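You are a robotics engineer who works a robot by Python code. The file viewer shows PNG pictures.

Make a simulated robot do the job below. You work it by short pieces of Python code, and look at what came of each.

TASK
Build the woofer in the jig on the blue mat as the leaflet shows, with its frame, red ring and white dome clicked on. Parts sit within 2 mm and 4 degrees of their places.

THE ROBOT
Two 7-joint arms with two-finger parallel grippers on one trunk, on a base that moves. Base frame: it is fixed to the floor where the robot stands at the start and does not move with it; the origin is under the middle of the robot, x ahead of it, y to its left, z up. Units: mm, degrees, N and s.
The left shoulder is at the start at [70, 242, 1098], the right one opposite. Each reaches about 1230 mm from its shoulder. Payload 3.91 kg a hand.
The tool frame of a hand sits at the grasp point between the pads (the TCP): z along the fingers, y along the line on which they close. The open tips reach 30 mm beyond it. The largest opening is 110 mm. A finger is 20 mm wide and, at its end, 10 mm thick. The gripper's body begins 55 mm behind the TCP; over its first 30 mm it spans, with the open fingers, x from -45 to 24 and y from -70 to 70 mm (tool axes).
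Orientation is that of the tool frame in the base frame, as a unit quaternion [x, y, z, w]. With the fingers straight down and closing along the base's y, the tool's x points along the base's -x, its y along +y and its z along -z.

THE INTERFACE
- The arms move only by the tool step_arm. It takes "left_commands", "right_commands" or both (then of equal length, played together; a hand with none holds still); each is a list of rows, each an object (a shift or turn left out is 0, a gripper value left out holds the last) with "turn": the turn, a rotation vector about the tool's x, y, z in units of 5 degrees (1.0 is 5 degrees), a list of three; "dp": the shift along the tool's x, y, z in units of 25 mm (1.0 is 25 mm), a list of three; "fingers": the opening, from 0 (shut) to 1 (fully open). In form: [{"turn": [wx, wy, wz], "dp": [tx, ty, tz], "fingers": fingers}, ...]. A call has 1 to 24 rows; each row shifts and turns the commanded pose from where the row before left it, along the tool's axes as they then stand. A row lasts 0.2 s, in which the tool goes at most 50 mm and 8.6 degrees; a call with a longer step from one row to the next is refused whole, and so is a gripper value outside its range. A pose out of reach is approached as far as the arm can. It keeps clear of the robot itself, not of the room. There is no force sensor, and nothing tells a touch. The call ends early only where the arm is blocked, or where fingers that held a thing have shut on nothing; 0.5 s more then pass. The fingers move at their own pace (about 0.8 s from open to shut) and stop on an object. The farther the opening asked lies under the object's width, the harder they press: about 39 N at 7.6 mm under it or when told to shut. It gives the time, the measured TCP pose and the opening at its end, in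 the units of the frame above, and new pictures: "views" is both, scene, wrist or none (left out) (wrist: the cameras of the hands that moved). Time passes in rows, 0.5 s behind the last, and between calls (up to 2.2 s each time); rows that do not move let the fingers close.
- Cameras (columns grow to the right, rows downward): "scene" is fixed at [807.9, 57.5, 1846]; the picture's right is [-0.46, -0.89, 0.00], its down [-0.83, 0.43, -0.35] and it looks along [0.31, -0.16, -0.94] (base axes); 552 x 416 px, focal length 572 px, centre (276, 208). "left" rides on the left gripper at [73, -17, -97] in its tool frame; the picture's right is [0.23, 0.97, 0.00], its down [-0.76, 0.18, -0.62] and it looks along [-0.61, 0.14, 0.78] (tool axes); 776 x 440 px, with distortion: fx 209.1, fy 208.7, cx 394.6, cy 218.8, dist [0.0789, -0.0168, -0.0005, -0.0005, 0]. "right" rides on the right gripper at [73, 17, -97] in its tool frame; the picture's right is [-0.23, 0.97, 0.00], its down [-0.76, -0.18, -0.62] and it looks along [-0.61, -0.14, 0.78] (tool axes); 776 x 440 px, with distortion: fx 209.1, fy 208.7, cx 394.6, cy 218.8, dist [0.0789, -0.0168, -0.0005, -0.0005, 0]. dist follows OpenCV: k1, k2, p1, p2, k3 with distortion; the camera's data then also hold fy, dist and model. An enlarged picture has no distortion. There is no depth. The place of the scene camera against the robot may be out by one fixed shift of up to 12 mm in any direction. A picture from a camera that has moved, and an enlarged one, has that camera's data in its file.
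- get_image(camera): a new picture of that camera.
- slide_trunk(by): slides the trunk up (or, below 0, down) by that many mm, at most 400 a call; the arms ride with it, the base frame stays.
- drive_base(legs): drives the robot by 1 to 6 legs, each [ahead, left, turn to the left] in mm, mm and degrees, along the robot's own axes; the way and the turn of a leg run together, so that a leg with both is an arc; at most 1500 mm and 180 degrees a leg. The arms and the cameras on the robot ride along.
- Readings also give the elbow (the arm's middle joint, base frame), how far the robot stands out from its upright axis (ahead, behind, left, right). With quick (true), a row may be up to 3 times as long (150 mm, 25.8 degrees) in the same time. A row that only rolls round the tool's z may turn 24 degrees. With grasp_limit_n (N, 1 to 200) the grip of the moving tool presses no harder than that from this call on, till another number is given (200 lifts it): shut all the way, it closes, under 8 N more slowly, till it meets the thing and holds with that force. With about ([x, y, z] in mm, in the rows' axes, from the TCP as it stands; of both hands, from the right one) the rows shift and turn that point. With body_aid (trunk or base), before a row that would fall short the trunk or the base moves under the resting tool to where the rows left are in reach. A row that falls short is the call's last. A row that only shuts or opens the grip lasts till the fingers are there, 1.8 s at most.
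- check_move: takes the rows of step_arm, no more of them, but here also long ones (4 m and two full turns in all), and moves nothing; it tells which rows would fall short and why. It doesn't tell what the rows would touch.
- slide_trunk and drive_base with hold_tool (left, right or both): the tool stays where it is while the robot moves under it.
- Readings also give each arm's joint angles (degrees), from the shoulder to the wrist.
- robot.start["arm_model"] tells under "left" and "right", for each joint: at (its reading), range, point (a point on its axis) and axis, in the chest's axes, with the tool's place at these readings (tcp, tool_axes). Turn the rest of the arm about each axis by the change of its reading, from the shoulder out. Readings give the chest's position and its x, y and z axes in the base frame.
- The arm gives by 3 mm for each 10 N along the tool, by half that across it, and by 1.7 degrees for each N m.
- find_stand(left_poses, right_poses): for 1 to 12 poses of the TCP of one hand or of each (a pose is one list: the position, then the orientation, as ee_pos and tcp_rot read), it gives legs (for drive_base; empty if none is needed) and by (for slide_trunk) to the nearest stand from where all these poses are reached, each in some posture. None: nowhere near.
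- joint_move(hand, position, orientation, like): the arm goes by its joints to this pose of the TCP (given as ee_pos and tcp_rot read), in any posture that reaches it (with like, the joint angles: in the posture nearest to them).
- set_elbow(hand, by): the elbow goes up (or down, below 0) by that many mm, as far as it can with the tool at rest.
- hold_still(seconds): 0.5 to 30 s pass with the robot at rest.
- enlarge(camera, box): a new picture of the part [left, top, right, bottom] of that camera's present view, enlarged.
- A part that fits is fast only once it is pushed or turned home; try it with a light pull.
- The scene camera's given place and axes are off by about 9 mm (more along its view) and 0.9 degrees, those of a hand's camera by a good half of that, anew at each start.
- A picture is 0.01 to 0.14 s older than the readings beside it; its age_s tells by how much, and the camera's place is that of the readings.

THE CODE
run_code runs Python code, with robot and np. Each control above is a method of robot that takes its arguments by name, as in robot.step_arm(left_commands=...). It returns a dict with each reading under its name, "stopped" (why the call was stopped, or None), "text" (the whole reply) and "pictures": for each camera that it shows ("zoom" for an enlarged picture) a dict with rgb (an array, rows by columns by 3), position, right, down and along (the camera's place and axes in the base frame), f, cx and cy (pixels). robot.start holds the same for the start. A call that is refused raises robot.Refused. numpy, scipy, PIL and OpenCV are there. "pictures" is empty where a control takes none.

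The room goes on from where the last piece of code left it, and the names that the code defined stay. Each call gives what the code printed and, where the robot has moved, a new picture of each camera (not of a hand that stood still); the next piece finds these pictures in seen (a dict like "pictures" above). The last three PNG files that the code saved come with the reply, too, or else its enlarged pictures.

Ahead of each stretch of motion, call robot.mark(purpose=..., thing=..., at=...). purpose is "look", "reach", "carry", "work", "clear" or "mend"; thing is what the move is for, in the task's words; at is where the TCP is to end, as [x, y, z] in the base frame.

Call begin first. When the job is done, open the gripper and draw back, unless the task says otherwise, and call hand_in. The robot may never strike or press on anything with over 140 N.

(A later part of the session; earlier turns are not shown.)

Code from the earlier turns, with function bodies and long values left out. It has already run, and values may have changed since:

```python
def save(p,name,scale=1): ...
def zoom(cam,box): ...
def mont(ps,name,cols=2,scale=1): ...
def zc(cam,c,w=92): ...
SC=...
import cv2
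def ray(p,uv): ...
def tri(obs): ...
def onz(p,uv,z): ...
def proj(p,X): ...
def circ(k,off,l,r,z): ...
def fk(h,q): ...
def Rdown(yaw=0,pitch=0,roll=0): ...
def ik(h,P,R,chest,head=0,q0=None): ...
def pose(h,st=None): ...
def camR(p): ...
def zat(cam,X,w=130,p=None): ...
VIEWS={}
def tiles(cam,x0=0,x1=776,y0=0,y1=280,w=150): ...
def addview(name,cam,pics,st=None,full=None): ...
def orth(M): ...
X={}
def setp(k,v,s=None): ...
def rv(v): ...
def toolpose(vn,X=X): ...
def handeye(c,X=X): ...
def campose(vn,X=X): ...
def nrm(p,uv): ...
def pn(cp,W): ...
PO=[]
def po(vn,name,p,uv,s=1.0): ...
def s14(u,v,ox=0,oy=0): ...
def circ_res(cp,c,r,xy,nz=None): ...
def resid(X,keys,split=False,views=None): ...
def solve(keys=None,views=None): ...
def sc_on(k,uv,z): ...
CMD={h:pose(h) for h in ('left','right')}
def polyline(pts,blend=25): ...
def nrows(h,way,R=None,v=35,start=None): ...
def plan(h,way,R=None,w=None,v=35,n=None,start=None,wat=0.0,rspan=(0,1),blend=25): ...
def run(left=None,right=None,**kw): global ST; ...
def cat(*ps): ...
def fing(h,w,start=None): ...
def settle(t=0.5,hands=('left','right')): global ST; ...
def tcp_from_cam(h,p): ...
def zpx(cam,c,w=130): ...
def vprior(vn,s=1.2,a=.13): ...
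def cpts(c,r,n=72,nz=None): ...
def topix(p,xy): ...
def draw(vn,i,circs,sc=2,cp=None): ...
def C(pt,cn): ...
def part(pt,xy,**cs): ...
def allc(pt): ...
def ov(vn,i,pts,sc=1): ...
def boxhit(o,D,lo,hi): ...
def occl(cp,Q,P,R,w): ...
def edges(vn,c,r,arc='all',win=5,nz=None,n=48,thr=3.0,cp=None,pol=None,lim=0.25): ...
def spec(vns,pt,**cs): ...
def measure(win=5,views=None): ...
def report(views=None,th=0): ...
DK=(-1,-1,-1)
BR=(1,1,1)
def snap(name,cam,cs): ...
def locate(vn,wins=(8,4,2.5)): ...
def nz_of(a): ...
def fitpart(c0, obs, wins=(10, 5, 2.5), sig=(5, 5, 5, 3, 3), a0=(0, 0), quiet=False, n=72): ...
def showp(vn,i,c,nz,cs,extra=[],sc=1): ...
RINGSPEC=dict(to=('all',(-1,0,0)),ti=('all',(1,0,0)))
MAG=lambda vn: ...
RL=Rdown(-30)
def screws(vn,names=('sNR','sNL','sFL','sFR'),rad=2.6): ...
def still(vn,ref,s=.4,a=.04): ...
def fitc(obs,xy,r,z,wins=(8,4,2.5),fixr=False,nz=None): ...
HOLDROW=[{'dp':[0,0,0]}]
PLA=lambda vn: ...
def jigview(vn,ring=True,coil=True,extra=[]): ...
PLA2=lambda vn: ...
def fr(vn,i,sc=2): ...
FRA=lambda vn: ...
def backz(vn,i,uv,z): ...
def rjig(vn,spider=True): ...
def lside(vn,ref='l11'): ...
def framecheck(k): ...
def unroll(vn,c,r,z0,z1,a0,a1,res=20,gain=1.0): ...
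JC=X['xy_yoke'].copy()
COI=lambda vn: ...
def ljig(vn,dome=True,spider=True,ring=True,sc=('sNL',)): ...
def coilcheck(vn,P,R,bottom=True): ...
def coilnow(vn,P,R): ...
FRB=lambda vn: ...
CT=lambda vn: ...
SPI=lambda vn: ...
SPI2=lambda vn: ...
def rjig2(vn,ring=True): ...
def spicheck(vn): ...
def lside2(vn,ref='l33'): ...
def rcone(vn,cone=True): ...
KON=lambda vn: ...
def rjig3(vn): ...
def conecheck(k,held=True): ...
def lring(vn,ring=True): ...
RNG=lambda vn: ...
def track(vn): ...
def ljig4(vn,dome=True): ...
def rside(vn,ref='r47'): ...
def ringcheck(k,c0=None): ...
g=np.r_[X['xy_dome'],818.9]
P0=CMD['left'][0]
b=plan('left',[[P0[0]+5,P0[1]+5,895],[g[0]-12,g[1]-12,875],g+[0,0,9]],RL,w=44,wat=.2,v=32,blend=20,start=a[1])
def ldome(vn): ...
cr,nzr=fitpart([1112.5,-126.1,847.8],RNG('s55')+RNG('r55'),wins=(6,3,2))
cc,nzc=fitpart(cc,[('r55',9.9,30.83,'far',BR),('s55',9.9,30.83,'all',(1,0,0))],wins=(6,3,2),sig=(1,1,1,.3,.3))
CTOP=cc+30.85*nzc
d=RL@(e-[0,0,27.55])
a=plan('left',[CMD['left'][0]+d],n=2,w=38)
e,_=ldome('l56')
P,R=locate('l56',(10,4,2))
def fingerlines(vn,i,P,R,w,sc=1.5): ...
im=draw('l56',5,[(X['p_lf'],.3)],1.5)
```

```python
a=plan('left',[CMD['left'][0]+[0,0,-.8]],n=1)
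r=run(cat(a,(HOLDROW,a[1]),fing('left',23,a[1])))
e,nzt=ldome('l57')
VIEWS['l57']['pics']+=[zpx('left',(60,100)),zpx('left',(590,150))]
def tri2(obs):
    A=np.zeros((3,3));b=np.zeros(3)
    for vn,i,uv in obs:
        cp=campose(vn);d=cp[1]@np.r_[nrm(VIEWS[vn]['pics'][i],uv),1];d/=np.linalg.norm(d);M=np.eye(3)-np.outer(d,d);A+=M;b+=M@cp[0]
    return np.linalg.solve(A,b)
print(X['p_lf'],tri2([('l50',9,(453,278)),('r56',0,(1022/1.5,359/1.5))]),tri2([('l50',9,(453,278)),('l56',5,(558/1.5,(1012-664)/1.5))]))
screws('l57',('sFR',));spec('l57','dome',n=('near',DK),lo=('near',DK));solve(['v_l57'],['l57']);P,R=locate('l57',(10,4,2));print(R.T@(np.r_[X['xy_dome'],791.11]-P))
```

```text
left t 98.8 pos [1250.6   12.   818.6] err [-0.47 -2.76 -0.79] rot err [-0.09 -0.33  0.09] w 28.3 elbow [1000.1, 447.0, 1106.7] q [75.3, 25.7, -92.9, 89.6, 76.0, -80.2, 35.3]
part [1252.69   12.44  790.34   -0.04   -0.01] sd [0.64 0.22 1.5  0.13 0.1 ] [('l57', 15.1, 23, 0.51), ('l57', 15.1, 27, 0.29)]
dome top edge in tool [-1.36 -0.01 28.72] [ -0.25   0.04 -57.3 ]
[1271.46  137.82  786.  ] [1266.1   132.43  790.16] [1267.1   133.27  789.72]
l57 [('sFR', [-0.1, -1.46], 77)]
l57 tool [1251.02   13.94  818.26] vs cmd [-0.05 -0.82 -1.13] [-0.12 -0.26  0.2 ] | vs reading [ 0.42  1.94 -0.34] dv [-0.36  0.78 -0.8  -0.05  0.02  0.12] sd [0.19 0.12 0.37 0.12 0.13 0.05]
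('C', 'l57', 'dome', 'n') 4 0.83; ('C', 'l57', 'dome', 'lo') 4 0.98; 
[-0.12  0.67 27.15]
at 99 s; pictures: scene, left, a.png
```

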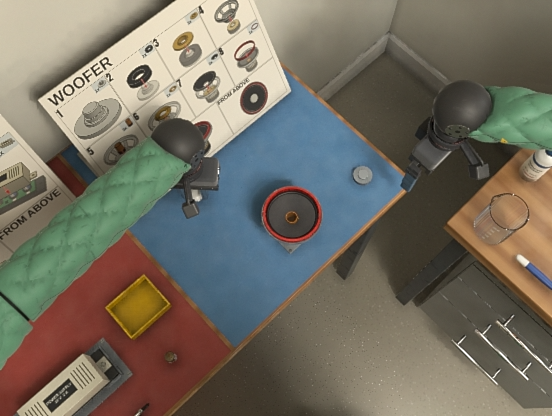

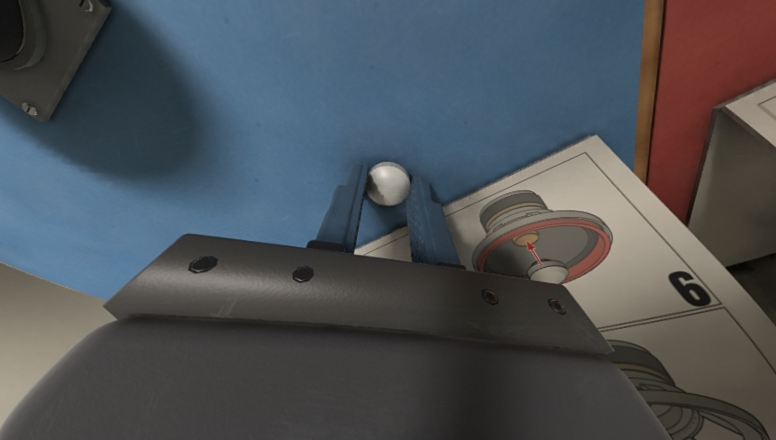

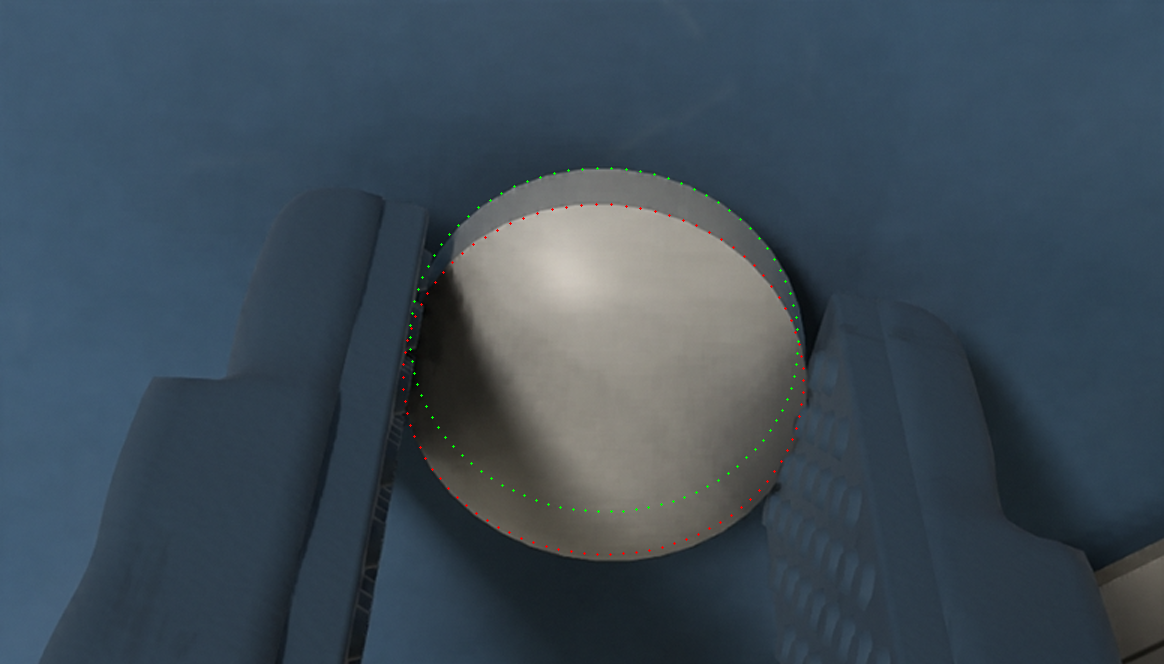

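```python
X['p_lf']=backz('l50',9,(453,278),790);X['p_lf2']=backz('l50',6,(536,395),790)
part('ring2',cr[:2],to=[53.16,cr[2]],ti=[49.53,cr[2]])
HOLD=np.array([-.8,-.1,27.7])
CMD['left']=(CMD['left'][0]+[.2,-.8,-.6],CMD['left'][1]);P0=CMD['left'][0]
DSEAT=CTOP+[0,0,6.07]
tgt=DSEAT+[0,0,5.8+5]-RL@HOLD
robot.mark(purpose='carry',thing='white dome',at=(DSEAT-RL@HOLD).tolist())
r=run(plan('left',[[P0[0]-20,P0[1]-20,898],[tgt[0],tgt[1],905],tgt],RL,v=28,blend=28))
def ljig5(vn,ring=True):
    snap(vn,'left',[(385,180,130),(385,175,300),(310,165,150),(460,185,150),(385,110,150),(385,225,150),(560,255,130),(115,197,130),(690,220,130)])
    if ring: spec(vn,'ring2',**RINGSPEC);locate(vn,(12,5,2))
    track(vn);solve(['v_'+vn],[vn]);track(vn);screws(vn,('sNL',)) if not ring else None
    out=locate(vn,(2,));print([o[1] for o in PO if o[0]==vn]);return out
def domecheck(k,coil=True):
    l,r_='l%d'%k,'r%d'%k
    P,R=ljig5(l);rside(r_);VIEWS[r_]['others']=[];VIEWS[l]['w']+=4
    VIEWS[r_]['pics'].append(zpx('right',(711,245)))
    c,nz=fitpart(P+R@HOLD,[(l,15.13,0,lambda s,e:s>.2,DK),(l,15.13,-6.07,lambda s,e:s>.4,DK)],wins=(8,4,2),sig=(2,2,.15,.3,.3),n=120)
    print('in tool',R.T@(c-P),'rel seat',c-DSEAT)
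    cs=[(c,15.13,nz),(c-6.07*nz,15.13,nz),(c-11.8*nz,8.6,nz),(CTOP,10.87)]
    mont([draw(l,0,cs,1.5),draw(r_,5,cs,1.5)],'a.png',1);return P,R,c,nz
P,R,c,nz=domecheck(58)
```

```text
left t 101.5 pos [1112.2 -126.6  870.6] err [ 0.82 -1.12 -0.97] rot err [-0.19  0.17  0.09] w 28.3 elbow [1026.8, 372.0, 1105.9] q [76.1, 17.3, -92.5, 102.1, 75.4, -85.9, 55.5]
l58 tool [1111.97 -125.76  870.82] vs cmd [ 0.59 -0.28 -0.75] [-0.16  0.32  0.04] | vs reading [-0.23  0.84  0.22] dv [ 0.01  0.17 -0.12  0.07  0.15  0.  ] sd [0.04 0.05 0.06 0.09 0.11 0.13]
('C', 'l58', 'ring2', 'to') 26 0.8; 
l58 tool [1111.91 -125.67  870.79] vs cmd [ 0.53 -0.19 -0.78] [-0.36  0.08  0.14] | vs reading [-0.29  0.93  0.19] dv [-0.05  0.26 -0.15 -0.13 -0.09  0.1 ] sd [0.02 0.02 0.05 0.02 0.04 0.02]
('P', 'l58', 'mc2') 2 1.7; ('C', 'l58', 'ring2', 'to') 26 0.99; 
['mc2', 'lf', 'lf2']
r58 [('sNR', [-0.44, -0.55], 29), ('sNL', [-0.55, -0.6], 49)]
r58 [('sNR', [0.04, 0.02], 29), ('sNL', [-0.04, -0.03], 49)]
r58 tool [1082.48 -399.28  868.85] vs cmd [-2.52  0.72 -1.15] [ 0.31 -0.24 -0.14] | vs reading [2.08 0.92 0.75] dv [ 0.41  0.61 -0.05  0.   -0.   -0.02] sd [0.33 0.46 0.47 0.05 0.06 0.05]

part [1112.69 -126.37  843.08   -0.82   -1.58] sd [0.07 0.04 0.15 0.36 0.52] [('l58', 15.1, 43, 0.07), ('l58', 15.1, 36, 0.16)]
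in tool [-0.96 -0.04 27.71] rel seat [ 0.67 -0.4  10.01]
at 101 s; pictures: scene, left, a.png
```

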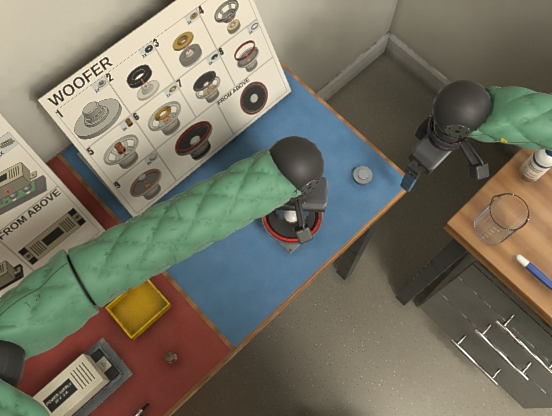

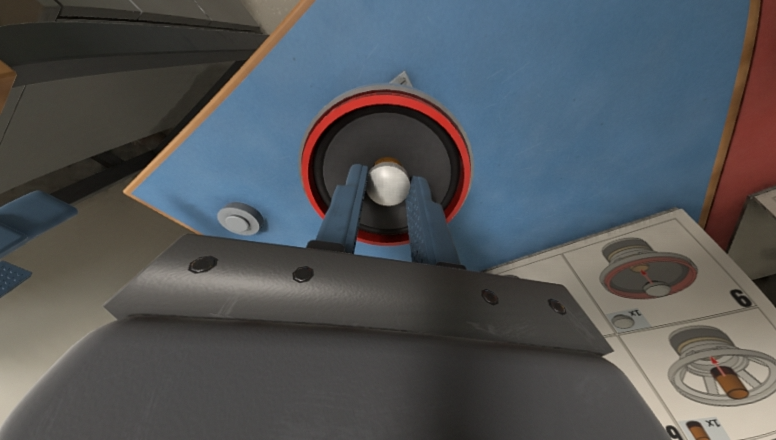

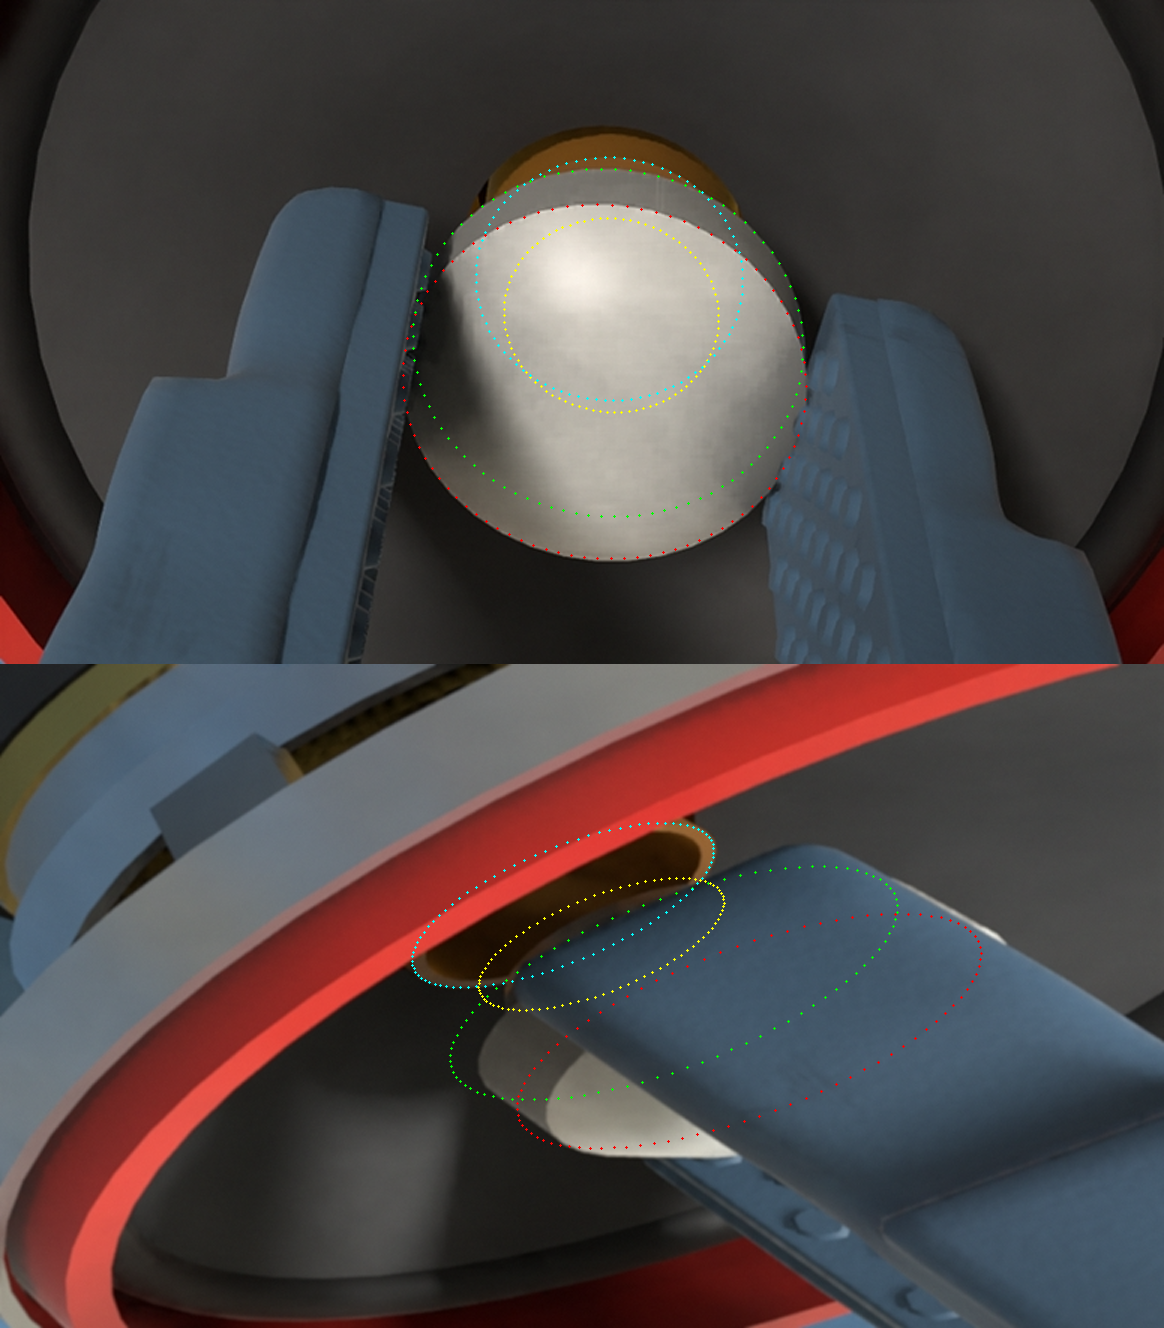

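```python
def domefit(l,r_,c0,wins=(8,4,2),sig=(3,3,3,1,1)):
    P,R=toolpose(l);VIEWS[r_]['others']=[]
    side=lambda s,e:(e[:,0]>.55)&(s<.25)&(s>-.15)
    side2=lambda s,e:(e[:,0]>.55)&(s<.6)&(s>.05)
    c,nz=fitpart(c0,[(l,15.13,0,lambda s,e:s>.2,DK),(l,15.13,-6.07,lambda s,e:s>.4,DK),(l,15.13,0,lambda s,e:s<-.6,DK),(r_,15.13,0,side2,DK),(r_,15.13,-6.07,side2,DK)],wins=wins,sig=sig,n=180)
    print('in tool',R.T@(c-P),np.degrees(R.T@nz),'rel seat',c-DSEAT)
    cs=[(c,15.13,nz),(c-6.07*nz,15.13,nz),(c-11.8*nz,8.6,nz),(CTOP,10.87)]
    mont([draw(l,0,cs,1.5),draw(r_,5,cs,1.5)],'a.png',1);return c,nz
c,nz=domefit('l58','r58',P+R@np.array([.1,-.25,25.9]))
```

```text
part [1111.91 -126.09  844.81   -0.33   -2.09] sd [0.02 0.03 0.03 0.16 0.24] [('l58', 15.1, 64, 0.34), ('l58', 15.1, 56, 0.73), ('l58', 15.1, 62, 0.31), ('r58', 15.1, 15, 0.29), ('r58', 15.1, 15, 0.11)]
in tool [-0.16 -0.2  25.98] [ -0.86  -2.33 -57.24] rel seat [-0.11 -0.12 11.74]
at 101 s; pictures: a.png
```

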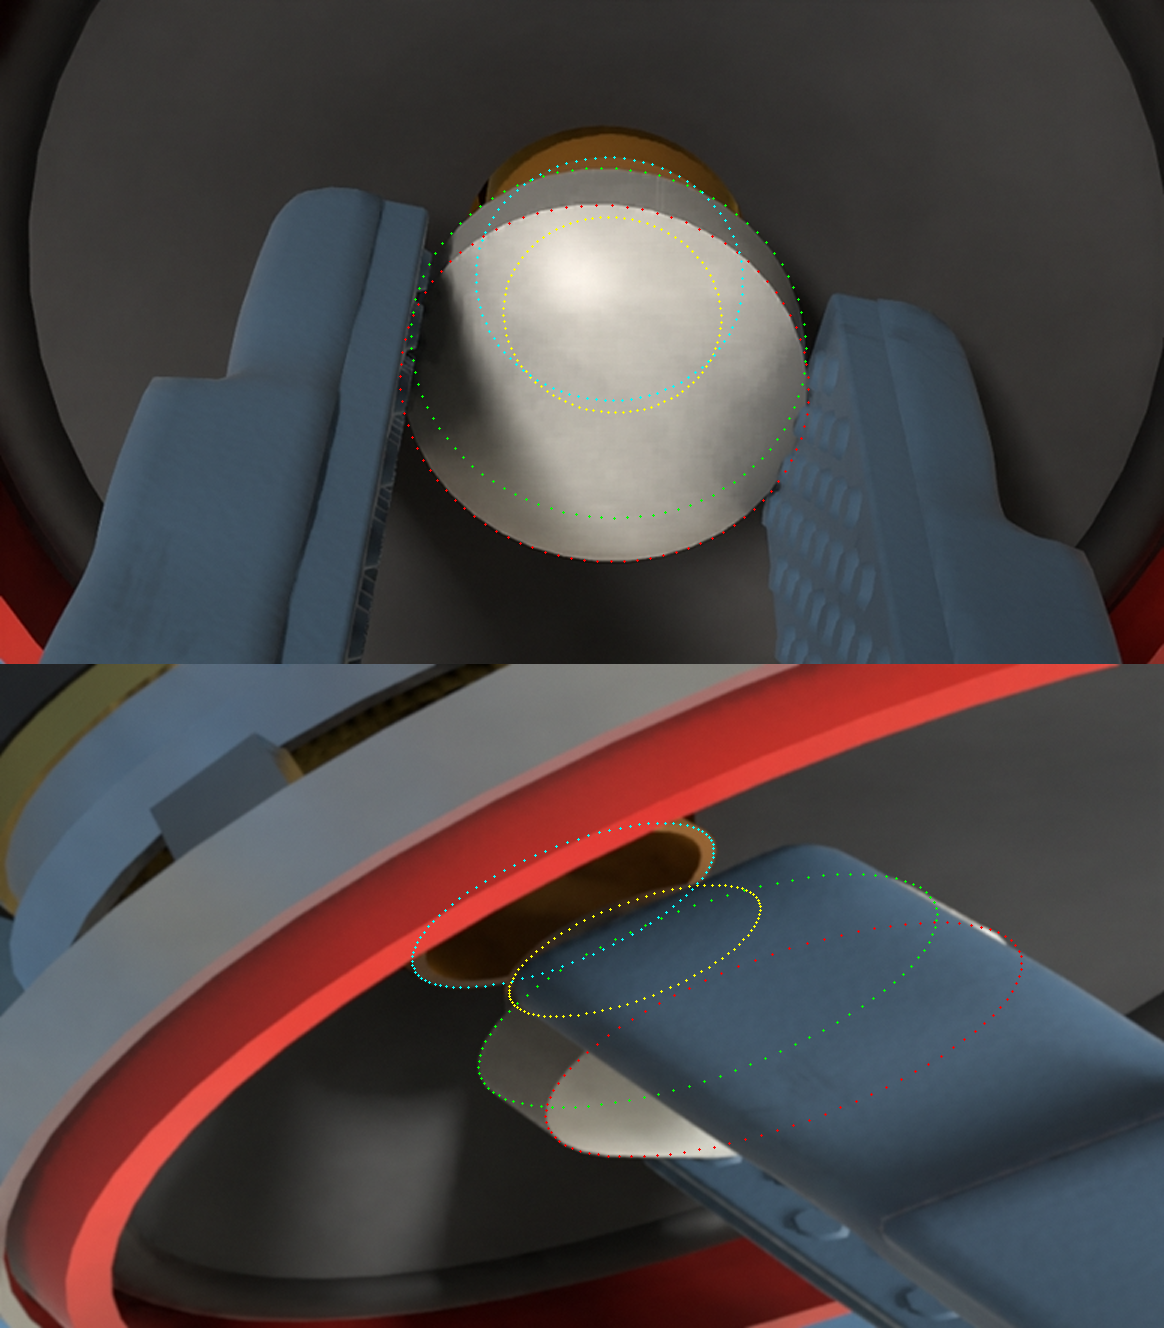

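```python
HOLD=R.T@(c-P)
r=run(plan('left',[CMD['left'][0]+[.15,.15,-9.6]],n=5))
def domecheck(k,c0=None):
    l,r_='l%d'%k,'r%d'%k
    P,R=ljig5(l);rside(r_);VIEWS[l]['w']+=4
    VIEWS[r_]['pics'].append(zpx('right',(711,245)))
    c,nz=domefit(l,r_,P+R@HOLD if c0 is None else c0);return P,R,c,nz
P,R,c,nz=domecheck(59)
```

```text
left t 102.8 pos [1110.9 -125.6  863.5] err [-0.63 -0.27  1.53] rot err [-0.19  0.17  0.09] w 28.3 elbow [1027.9, 369.9, 1107.8] q [76.2, 17.3, -93.4, 102.0, 75.2, -85.1, 55.5]
l59 tool [1111.32 -125.17  862.42] vs cmd [-0.2   0.16  0.45] [-0.13  0.29  0.08] | vs reading [ 0.42  0.43 -1.08] dv [ 0.22  0.21 -0.68  0.07  0.13  0.  ] sd [0.03 0.04 0.06 0.08 0.11 0.13]
('C', 'l59', 'ring2', 'to') 25 1.06; 
l59 tool [1111.3  -125.16  862.44] vs cmd [-0.23  0.17  0.47] [-0.19  0.15  0.11] | vs reading [ 0.4   0.44 -1.06] dv [ 0.19  0.22 -0.66  0.02 -0.    0.03] sd [0.02 0.02 0.06 0.05 0.06 0.02]
('P', 'l59', 'lf2') 2 1.04; ('C', 'l59', 'ring2', 'to') 25 1.14; 
['lf', 'lf2']
r59 [('sNR', [-0.23, -0.18], 32), ('sNL', [-0.39, -0.16], 56)]
r59 [('sNR', [0.05, 0.03], 32), ('sNL', [-0.04, -0.04], 56)]
r59 tool [1082.37 -399.38  868.65] vs cmd [-2.63  0.62 -1.35] [ 0.31 -0.24 -0.14] | vs reading [1.87 1.02 0.55] dv [ 0.31  0.51 -0.25  0.   -0.   -0.02] sd [0.33 0.46 0.47 0.05 0.06 0.05]

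part [1111.26 -125.5   836.47   -0.18   -2.26] sd [0.02 0.03 0.04 0.16 0.25] [('l59', 15.1, 64, 0.36), ('l59', 15.1, 56, 0.73), ('l59', 15.1, 62, 0.33), ('r59', 15.1, 15, 0.67), ('r59', 15.1, 15, 0.11)]
in tool [-0.15 -0.21 25.97] [ -0.93  -2.29 -57.24] rel seat [-0.76  0.46  3.4 ]
at 103 s; pictures: scene, left, a.png
```

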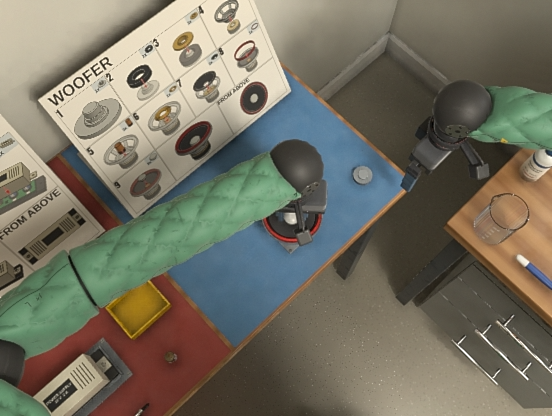

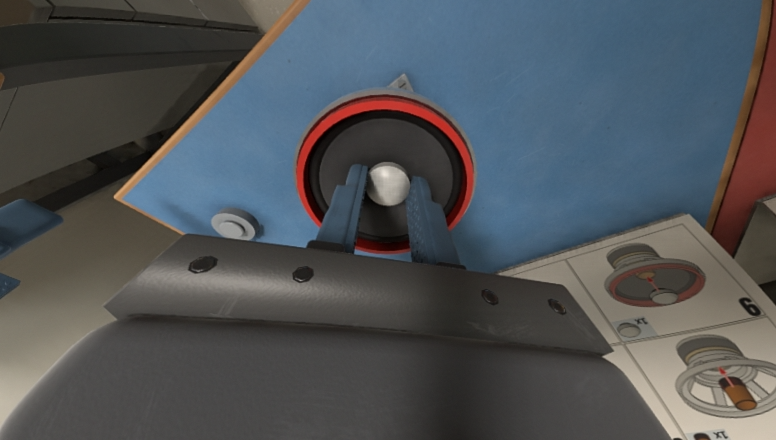

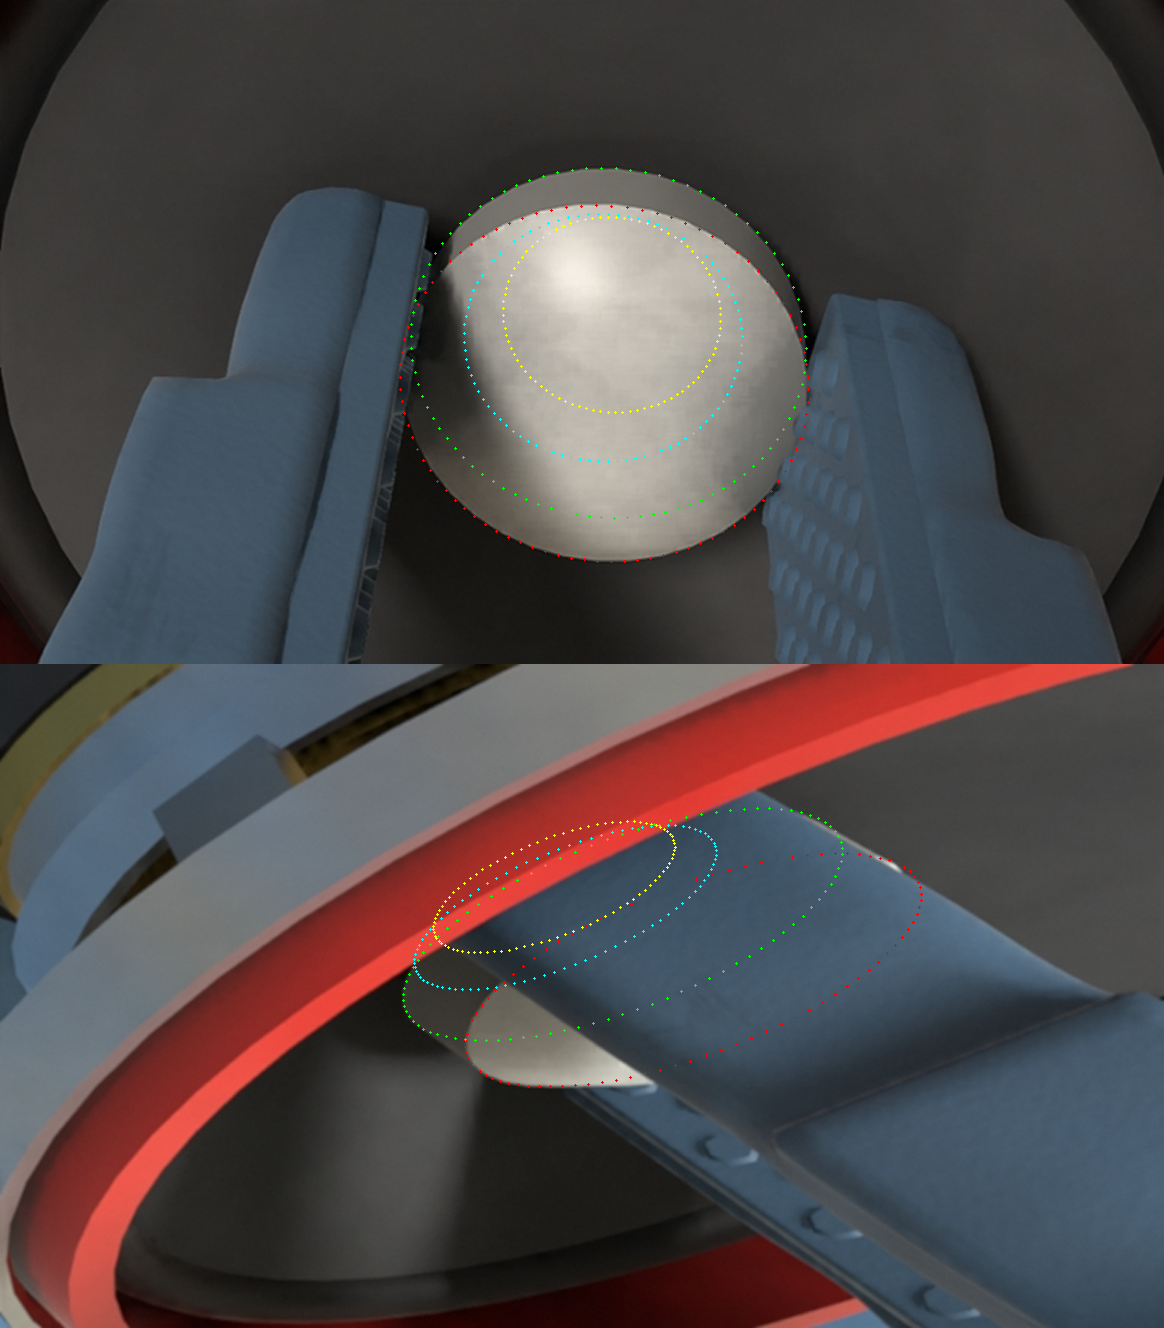

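```python
robot.mark(purpose='work',thing='white dome',at=(DSEAT-RL@HOLD).tolist())
P0=CMD['left'][0]
a=plan('left',[P0+[.8,-.6,-1]],n=1);b=plan('left',[P0+[.8,-.6,-4.6]],n=3,start=a[1])
r=run(cat(a,b,(HOLDROW,b[1])))
P,R,c,nz=domecheck(60)
```

```text
left t 103.9 pos [1112.1 -126.3  861.8] err [-0.23 -0.37  4.43] rot err [0.  0.  0.2] w 28.3 elbow [1027.5, 370.2, 1106.8] q [76.1, 17.1, -93.5, 101.6, 75.1, -85.2, 55.4]
l60 tool [1111.22 -125.56  861.45] vs cmd [-1.11  0.37  4.08] [-0.    0.21  0.18] | vs reading [-0.88  0.74 -0.35] dv [-0.21  0.06 -0.44  0.01  0.12 -0.  ] sd [0.03 0.04 0.06 0.08 0.1  0.13]
('C', 'l60', 'ring2', 'to') 27 0.99; 
l60 tool [1111.22 -125.53  861.45] vs cmd [-1.11  0.4   4.08] [-0.1   0.16  0.11] | vs reading [-0.88  0.77 -0.35] dv [-0.21  0.09 -0.44 -0.08  0.06 -0.06] sd [0.02 0.02 0.05 0.05 0.06 0.02]
('C', 'l60', 'ring2', 'to') 27 1.04; 
['lf', 'lf2']
r60 [('sNR', [-0.13, -0.69], 27), ('sNL', [-0.23, -0.78], 49)]
r60 [('sNR', [0.04, 0.02], 27), ('sNL', [-0.04, -0.04], 49)]
r60 tool [1082.16 -399.23  868.91] vs cmd [-2.84  0.77 -1.09] [ 0.31 -0.24 -0.14] | vs reading [2.06 0.97 0.81] dv [ 0.09  0.66  0.01  0.01  0.   -0.02] sd [0.33 0.46 0.47 0.05 0.06 0.05]

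part [1111.26 -125.86  835.31   -0.31   -2.29] sd [0.02 0.03 0.04 0.16 0.24] [('l60', 15.1, 64, 0.33), ('l60', 15.1, 56, 0.59), ('l60', 15.1, 62, 0.29), ('r60', 15.1, 15, 0.51), ('r60', 15.1, 12, 0.07)]
in tool [-0.24 -0.19 26.14] [ -0.79  -2.3  -57.24] rel seat [-0.76  0.11  2.24]
at 104 s; pictures: scene, a.png
```

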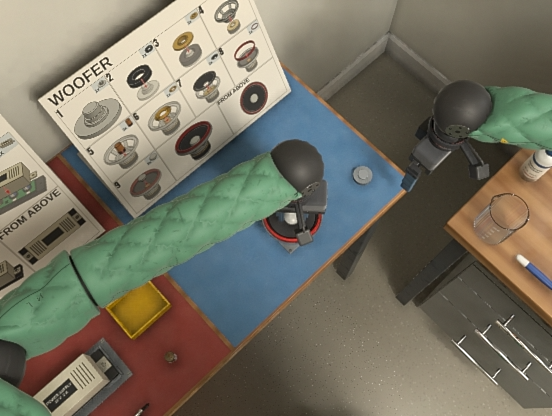

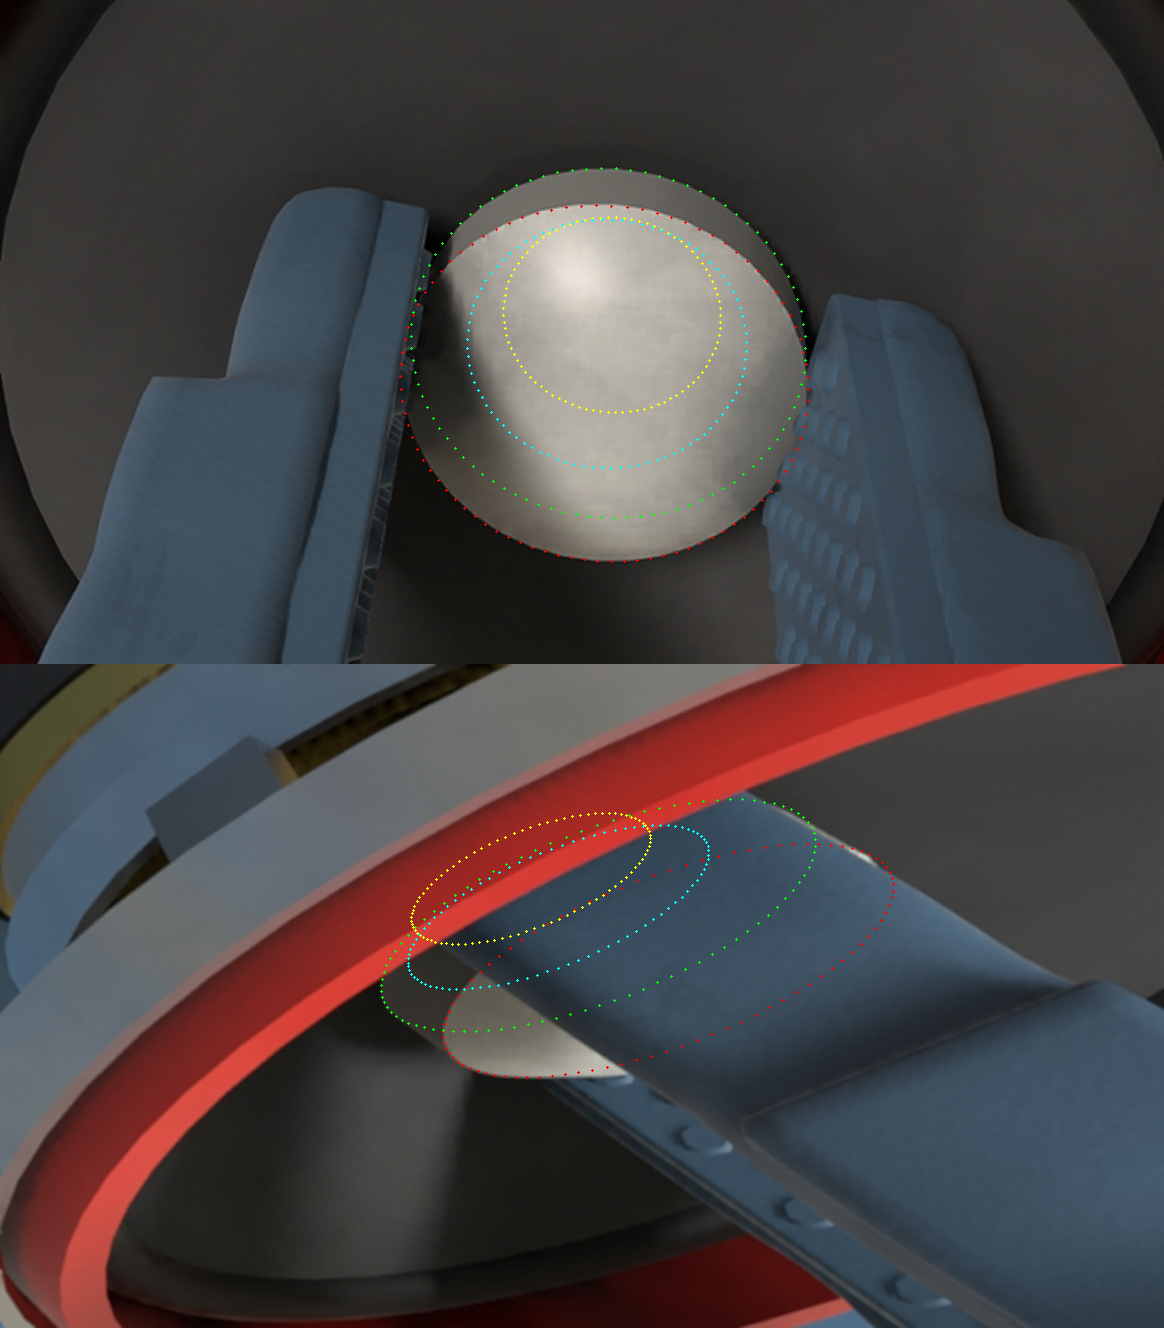

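```python
P0=CMD['left'][0]
a=plan('left',[P0+[-.3,0,4.8]],n=1);b=plan('left',[P0+[-.3,0,6.6]],n=1,start=a[1])
r=run(cat(a,fing('left',32.5,a[1]),b,(HOLDROW,b[1])))
cprev=c.copy()
P,R,c,nz=domecheck(61,cprev)
```

```text
left t 105.0 pos [1112.2 -128.8  863.9] err [ 0.17 -2.87 -0.07] rot err [0.  0.  0.2] w 32.3 elbow [1031.5, 368.2, 1105.7] q [76.2, 17.0, -93.3, 101.7, 75.3, -85.4, 55.5]
l61 tool [1112.27 -126.7   863.16] vs cmd [ 0.24 -0.77 -0.81] [-0.01  0.3   0.16] | vs reading [ 0.07  2.1  -0.74] dv [ 0.07  1.04 -0.57  0.03  0.19 -0.  ] sd [0.03 0.04 0.06 0.09 0.11 0.13]
('C', 'l61', 'ring2', 'to') 25 1.09; 
l61 tool [1112.26 -126.67  863.11] vs cmd [ 0.23 -0.74 -0.86] [-0.13  0.11  0.18] | vs reading [ 0.06  2.13 -0.79] dv [ 0.06  1.07 -0.62 -0.09  0.    0.02] sd [0.02 0.02 0.05 0.02 0.04 0.01]
('P', 'l61', 'mc2') 2 2.32; ('P', 'l61', 'lf') 2 1.03; ('P', 'l61', 'lf2') 2 0.96; ('C', 'l61', 'ring2', 'to') 25 1.14; 
['mc2', 'lf', 'lf2']
r61 [('sNR', [-0.4, -0.19], 29), ('sNL', [-0.55, -0.2], 52)]
r61 [('sNR', [0.05, 0.04], 29), ('sNL', [-0.05, -0.04], 52)]
r61 tool [1082.5  -399.48  868.72] vs cmd [-2.5   0.52 -1.28] [ 0.31 -0.24 -0.14] | vs reading [2.   0.92 0.82] dv [ 0.44  0.41 -0.18  0.   -0.   -0.02] sd [0.33 0.46 0.47 0.05 0.06 0.05]

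part [1112.49 -126.39  833.41   -0.06    0.19] sd [0.05 0.02 0.1  0.17 0.21] [('l61', 15.1, 67, 0.08), ('l61', 15.1, 55, 0.08), ('l61', 15.1, 63, 0.05), ('r61', 15.1, 3, 1.22), ('r61', 15.1, 1, 0.59)]
in tool [-0.08  0.44 29.7 ] [  0.18  -0.03 -57.3 ] rel seat [ 0.47 -0.42  0.33]
at 105 s; pictures: scene, left, a.png
```

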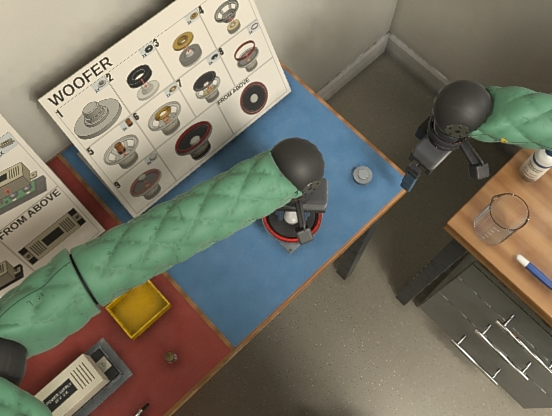

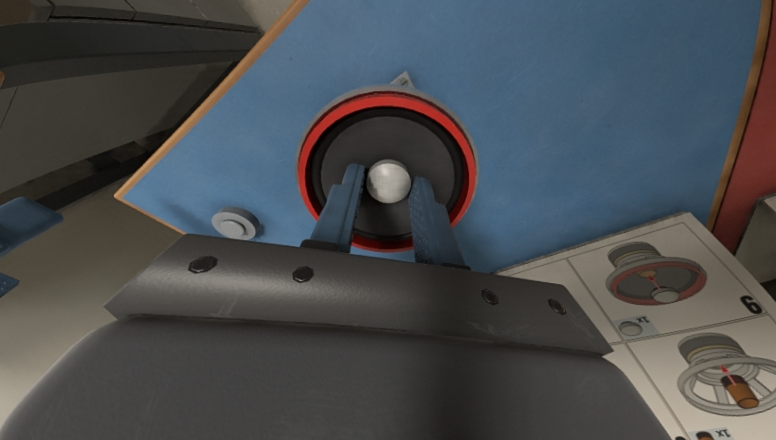

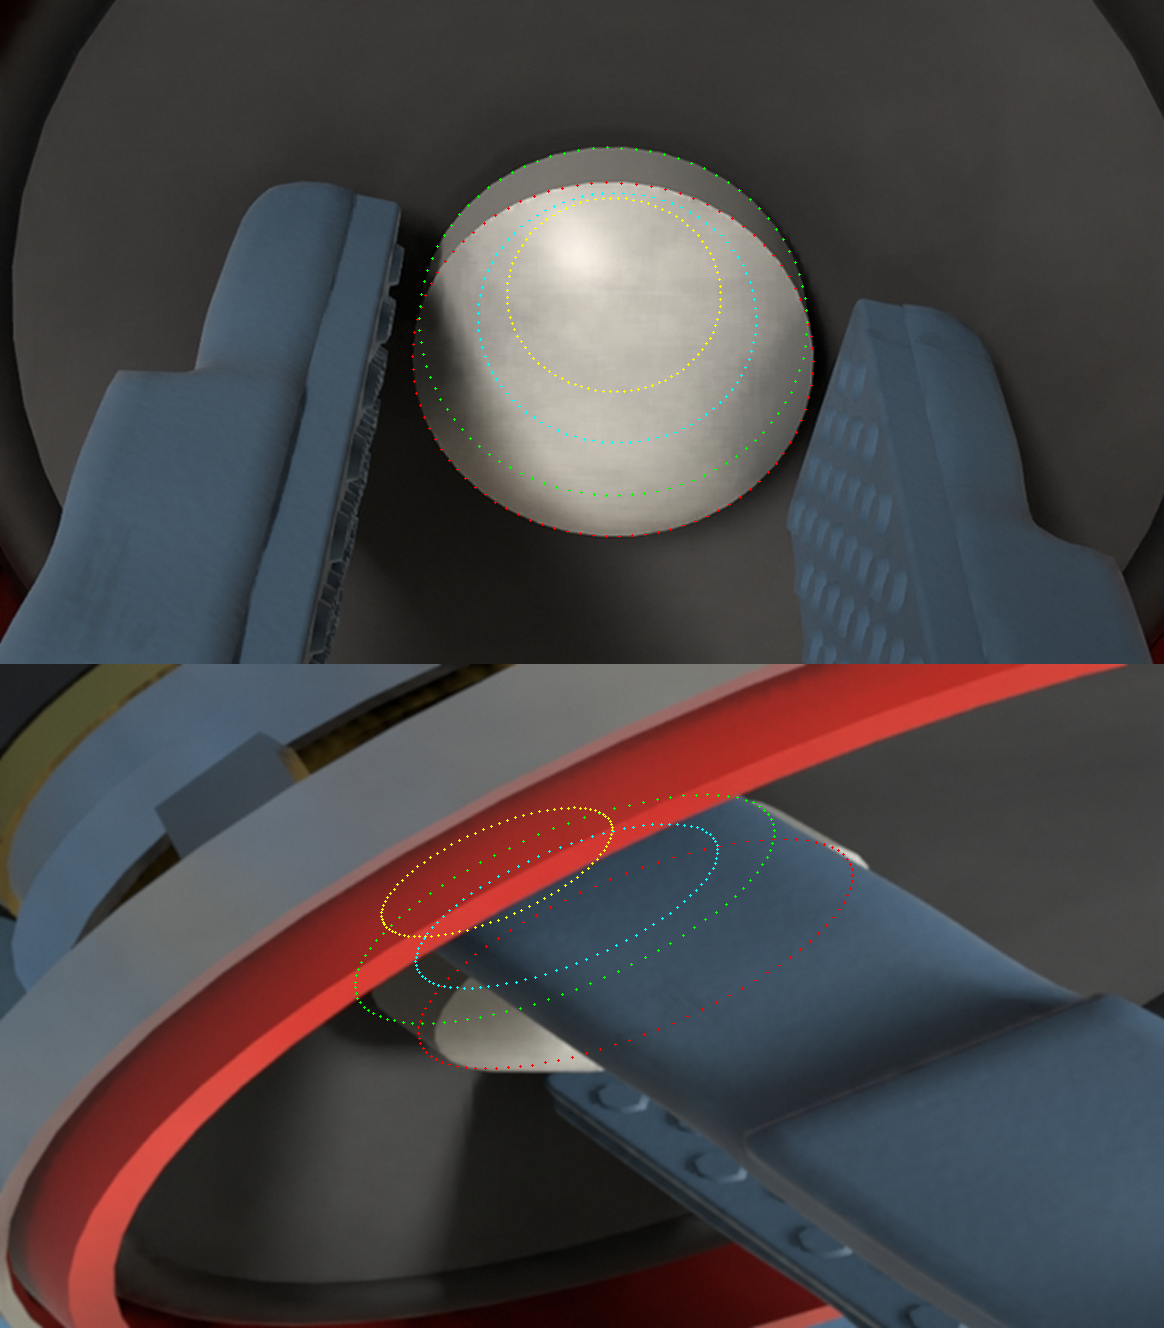

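```python
RD=15.0
def domefit(l,r_,c0,wins=(12,5,2),sig=(3,3,3,1,1)):
    P,R=toolpose(l);VIEWS[r_]['others']=[]
    side2=lambda s,e:(e[:,0]>.55)&(s<.5)&(s>.0)
    c,nz=fitpart(c0,[(l,RD,0,lambda s,e:s>.2,DK),(l,RD,-6.07,lambda s,e:s>.4,DK),(l,RD,0,lambda s,e:s<-.6,DK),(r_,RD,0,side2,DK)],wins=wins,sig=sig,n=180)
    print('in tool',R.T@(c-P),np.degrees(R.T@nz),'rel seat',c-DSEAT,'tips',P[2]-30)
    cs=[(c,RD,nz),(c-6.07*nz,RD,nz)]
    mont([draw(l,0,cs,1.5),draw(r_,5,cs,1.5)],'a.png',1);return c,nz
c,nz=domefit('l61','r61',c+[-.45,.25,1])
r=run(fing('left',25.5))
P,R,c,nz=domecheck(62,c)
```

```text
part [1112.01 -126.23  834.28   -0.26    0.22] sd [0.02 0.02 0.05 0.15 0.21] [('l61', 15.0, 67, 0.09), ('l61', 15.0, 55, 0.09), ('l61', 15.0, 63, 0.08), ('r61', 15.0, 14, 0.1)]
in tool [ 0.41  0.34 28.83] [  0.36  -0.11 -57.29] rel seat [-0.01 -0.27  1.2 ] tips 833.1107562255671
left t 105.8 pos [1112.1 -128.   863.9] err [ 0.07 -2.07 -0.07] rot err [-0.14 -0.08  0.09] w 28.7 elbow [1029.0, 369.2, 1107.2] q [76.2, 17.2, -93.3, 102.0, 75.0, -85.3, 55.7]
l62 tool [1111.97 -126.19  864.13] vs cmd [-0.06 -0.26  0.16] [-0.09  0.04  0.06] | vs reading [-0.13  1.81  0.23] dv [ 0.14  0.68 -0.28  0.02  0.12  0.  ] sd [0.03 0.04 0.06 0.08 0.1  0.13]
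('C', 'l62', 'ring2', 'to') 27 1.07; 
l62 tool [1111.94 -126.14  864.1 ] vs cmd [-0.09 -0.21  0.13] [-0.27 -0.22  0.15] | vs reading [-0.16  1.86  0.2 ] dv [ 0.11  0.73 -0.31 -0.17 -0.15  0.09] sd [0.02 0.02 0.05 0.02 0.04 0.01]
('P', 'l62', 'mc2') 2 2.1; ('P', 'l62', 'lf2') 2 1.13; ('C', 'l62', 'ring2', 'to') 27 1.16; 
['mc2', 'lf', 'lf2']
r62 [('sNR', [-0.34, -0.38], 30), ('sNL', [-0.47, -0.45], 54)]
r62 [('sNR', [0.05, 0.03], 30), ('sNL', [-0.04, -0.04], 54)]
r62 tool [1082.4  -399.41  868.82] vs cmd [-2.6   0.59 -1.18] [ 0.31 -0.24 -0.14] | vs reading [2.   0.99 0.82] dv [ 0.33  0.48 -0.08  0.01  0.   -0.02] sd [0.33 0.46 0.47 0.05 0.06 0.05]

part [1111.84 -126.27  834.53   -0.36    0.33] sd [0.02 0.02 0.05 0.15 0.22] [('l62', 15.0, 62, 0.1), ('l62', 15.0, 55, 0.21), ('l62', 15.0, 63, 0.14), ('r62', 15.0, 15, 0.12)]
in tool [ 0.19 -0.09 29.57] [  0.14  -0.01 -57.3 ] rel seat [-0.18 -0.3   1.45] tips 834.1001869195994
at 106 s; pictures: scene, left, a.png
```

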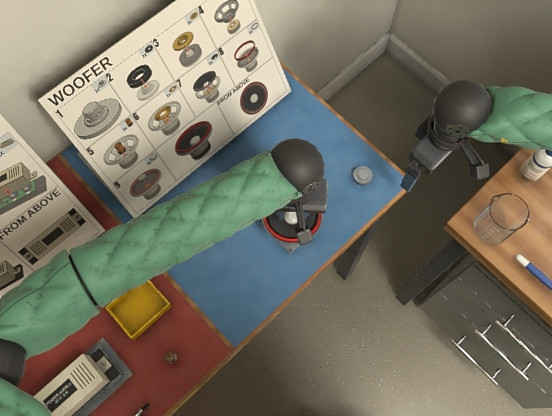

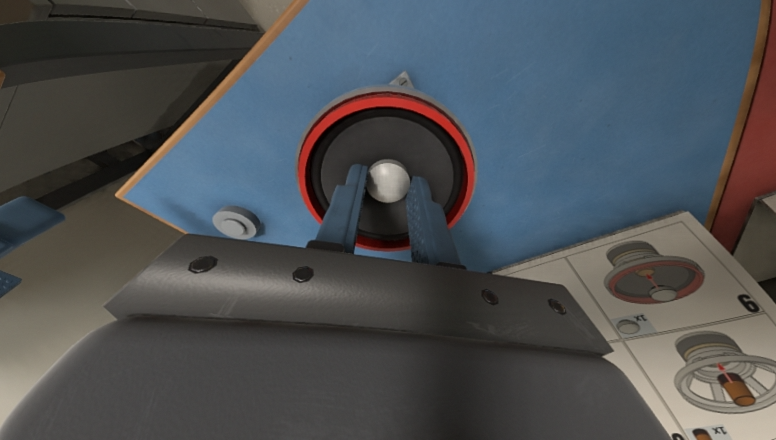

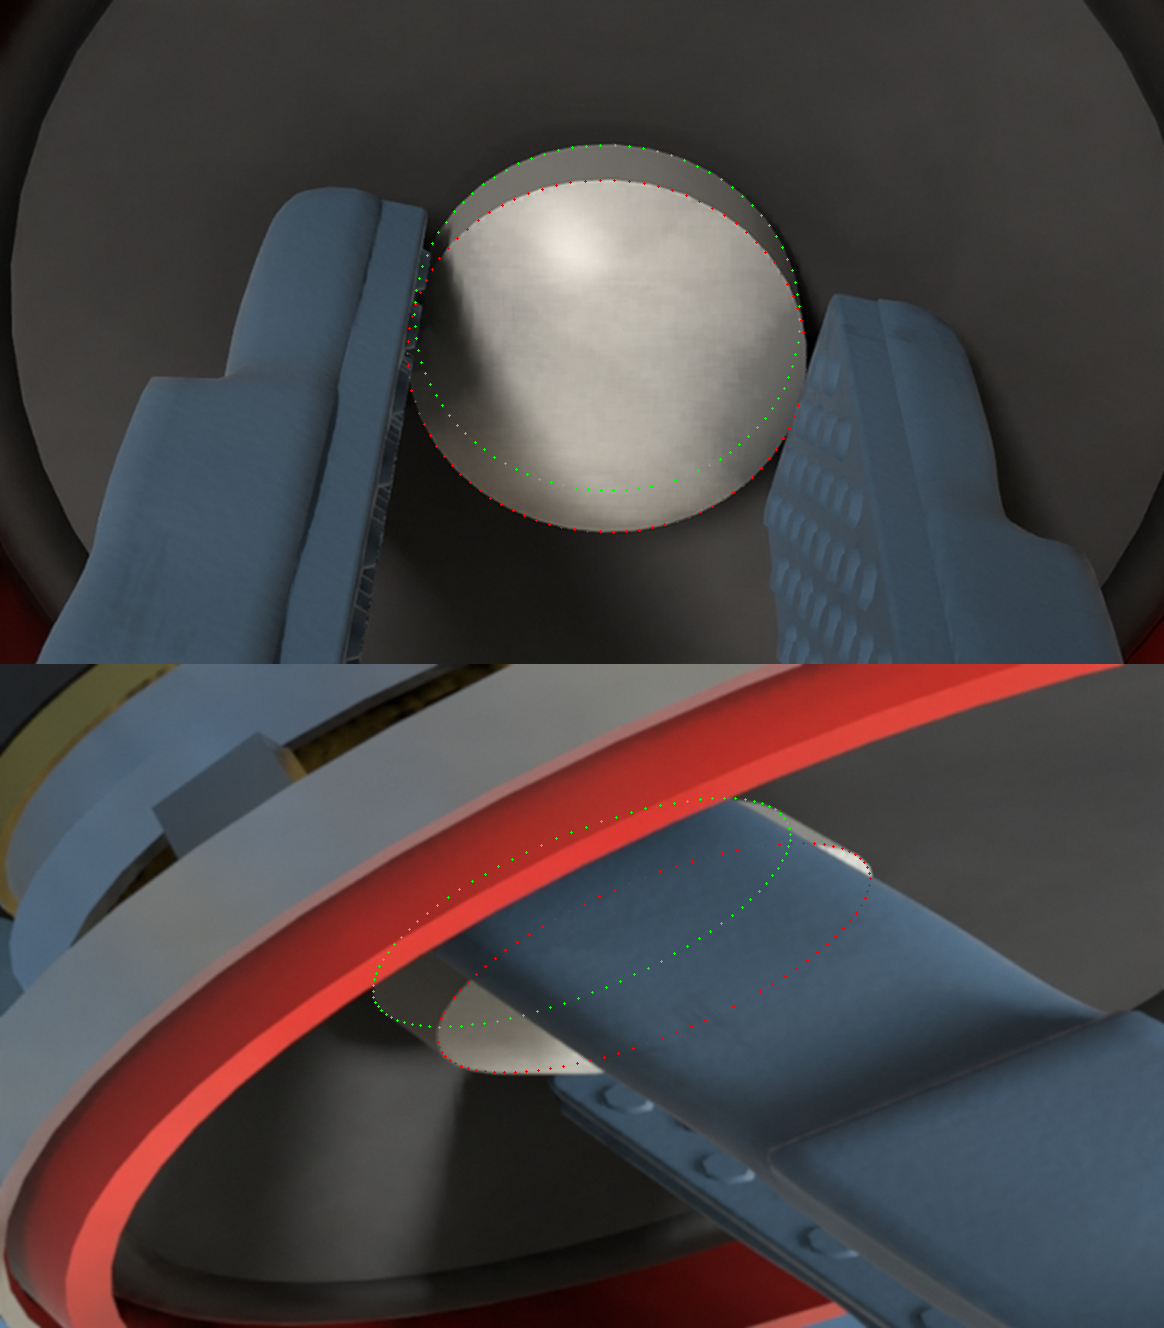

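```python
HOLD=R.T@(c-P)
b=plan('left',[CMD['left'][0]+[.3,.3,-7]],n=4)
r=run(cat(b,(HOLDROW,b[1])))
P,R,c,nz=domecheck(63,c-[0,0,1])
```

```text
left t 106.9 pos [1111.7 -126.7  862.8] err [-0.63 -1.07  5.83] rot err [-0.28 -0.16  0.09] w 28.7 elbow [1025.2, 369.4, 1108.3] q [76.0, 17.3, -93.3, 101.8, 74.8, -85.1, 55.4]
l63 tool [1112.13 -125.59  862.33] vs cmd [-0.2   0.05  5.35] [-0.22 -0.    0.09] | vs reading [ 0.43  1.11 -0.47] dv [ 0.09  0.56 -0.56  0.04  0.15  0.  ] sd [0.03 0.04 0.06 0.08 0.11 0.13]
('C', 'l63', 'ring2', 'to') 27 0.94; 
l63 tool [1112.1  -125.55  862.3 ] vs cmd [-0.23  0.08  5.33] [-0.39 -0.29  0.12] | vs reading [ 0.4   1.15 -0.5 ] dv [ 0.06  0.6  -0.58 -0.12 -0.14  0.04] sd [0.02 0.02 0.05 0.03 0.04 0.02]
('P', 'l63', 'mc2') 2 2.69; ('P', 'l63', 'lf') 2 0.94; ('C', 'l63', 'ring2', 'to') 27 1.09; 
['mc2', 'lf', 'lf2']
r63 [('sNR', [-0.12, -0.46], 28), ('sNL', [-0.25, -0.54], 50)]
r63 [('sNR', [0.05, 0.04], 28), ('sNL', [-0.04, -0.04], 50)]
r63 tool [1082.18 -399.4   868.86] vs cmd [-2.82  0.6  -1.14] [ 0.31 -0.24 -0.14] | vs reading [1.98 1.   0.86] dv [ 0.11  0.49 -0.05  0.01  0.   -0.02] sd [0.33 0.46 0.47 0.05 0.06 0.05]

part [1111.96 -125.72  832.99   -0.29    0.47] sd [0.03 0.02 0.05 0.15 0.21] [('l63', 15.0, 63, 0.08), ('l63', 15.0, 55, 0.08), ('l63', 15.0, 63, 0.07), ('r63', 15.0, 14, 0.32)]
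in tool [ 0.26 -0.12 29.31] [  0.04   0.08 -57.3 ] rel seat [-0.06  0.25 -0.09] tips 832.3018740327414
at 107 s; pictures: scene, a.png
```

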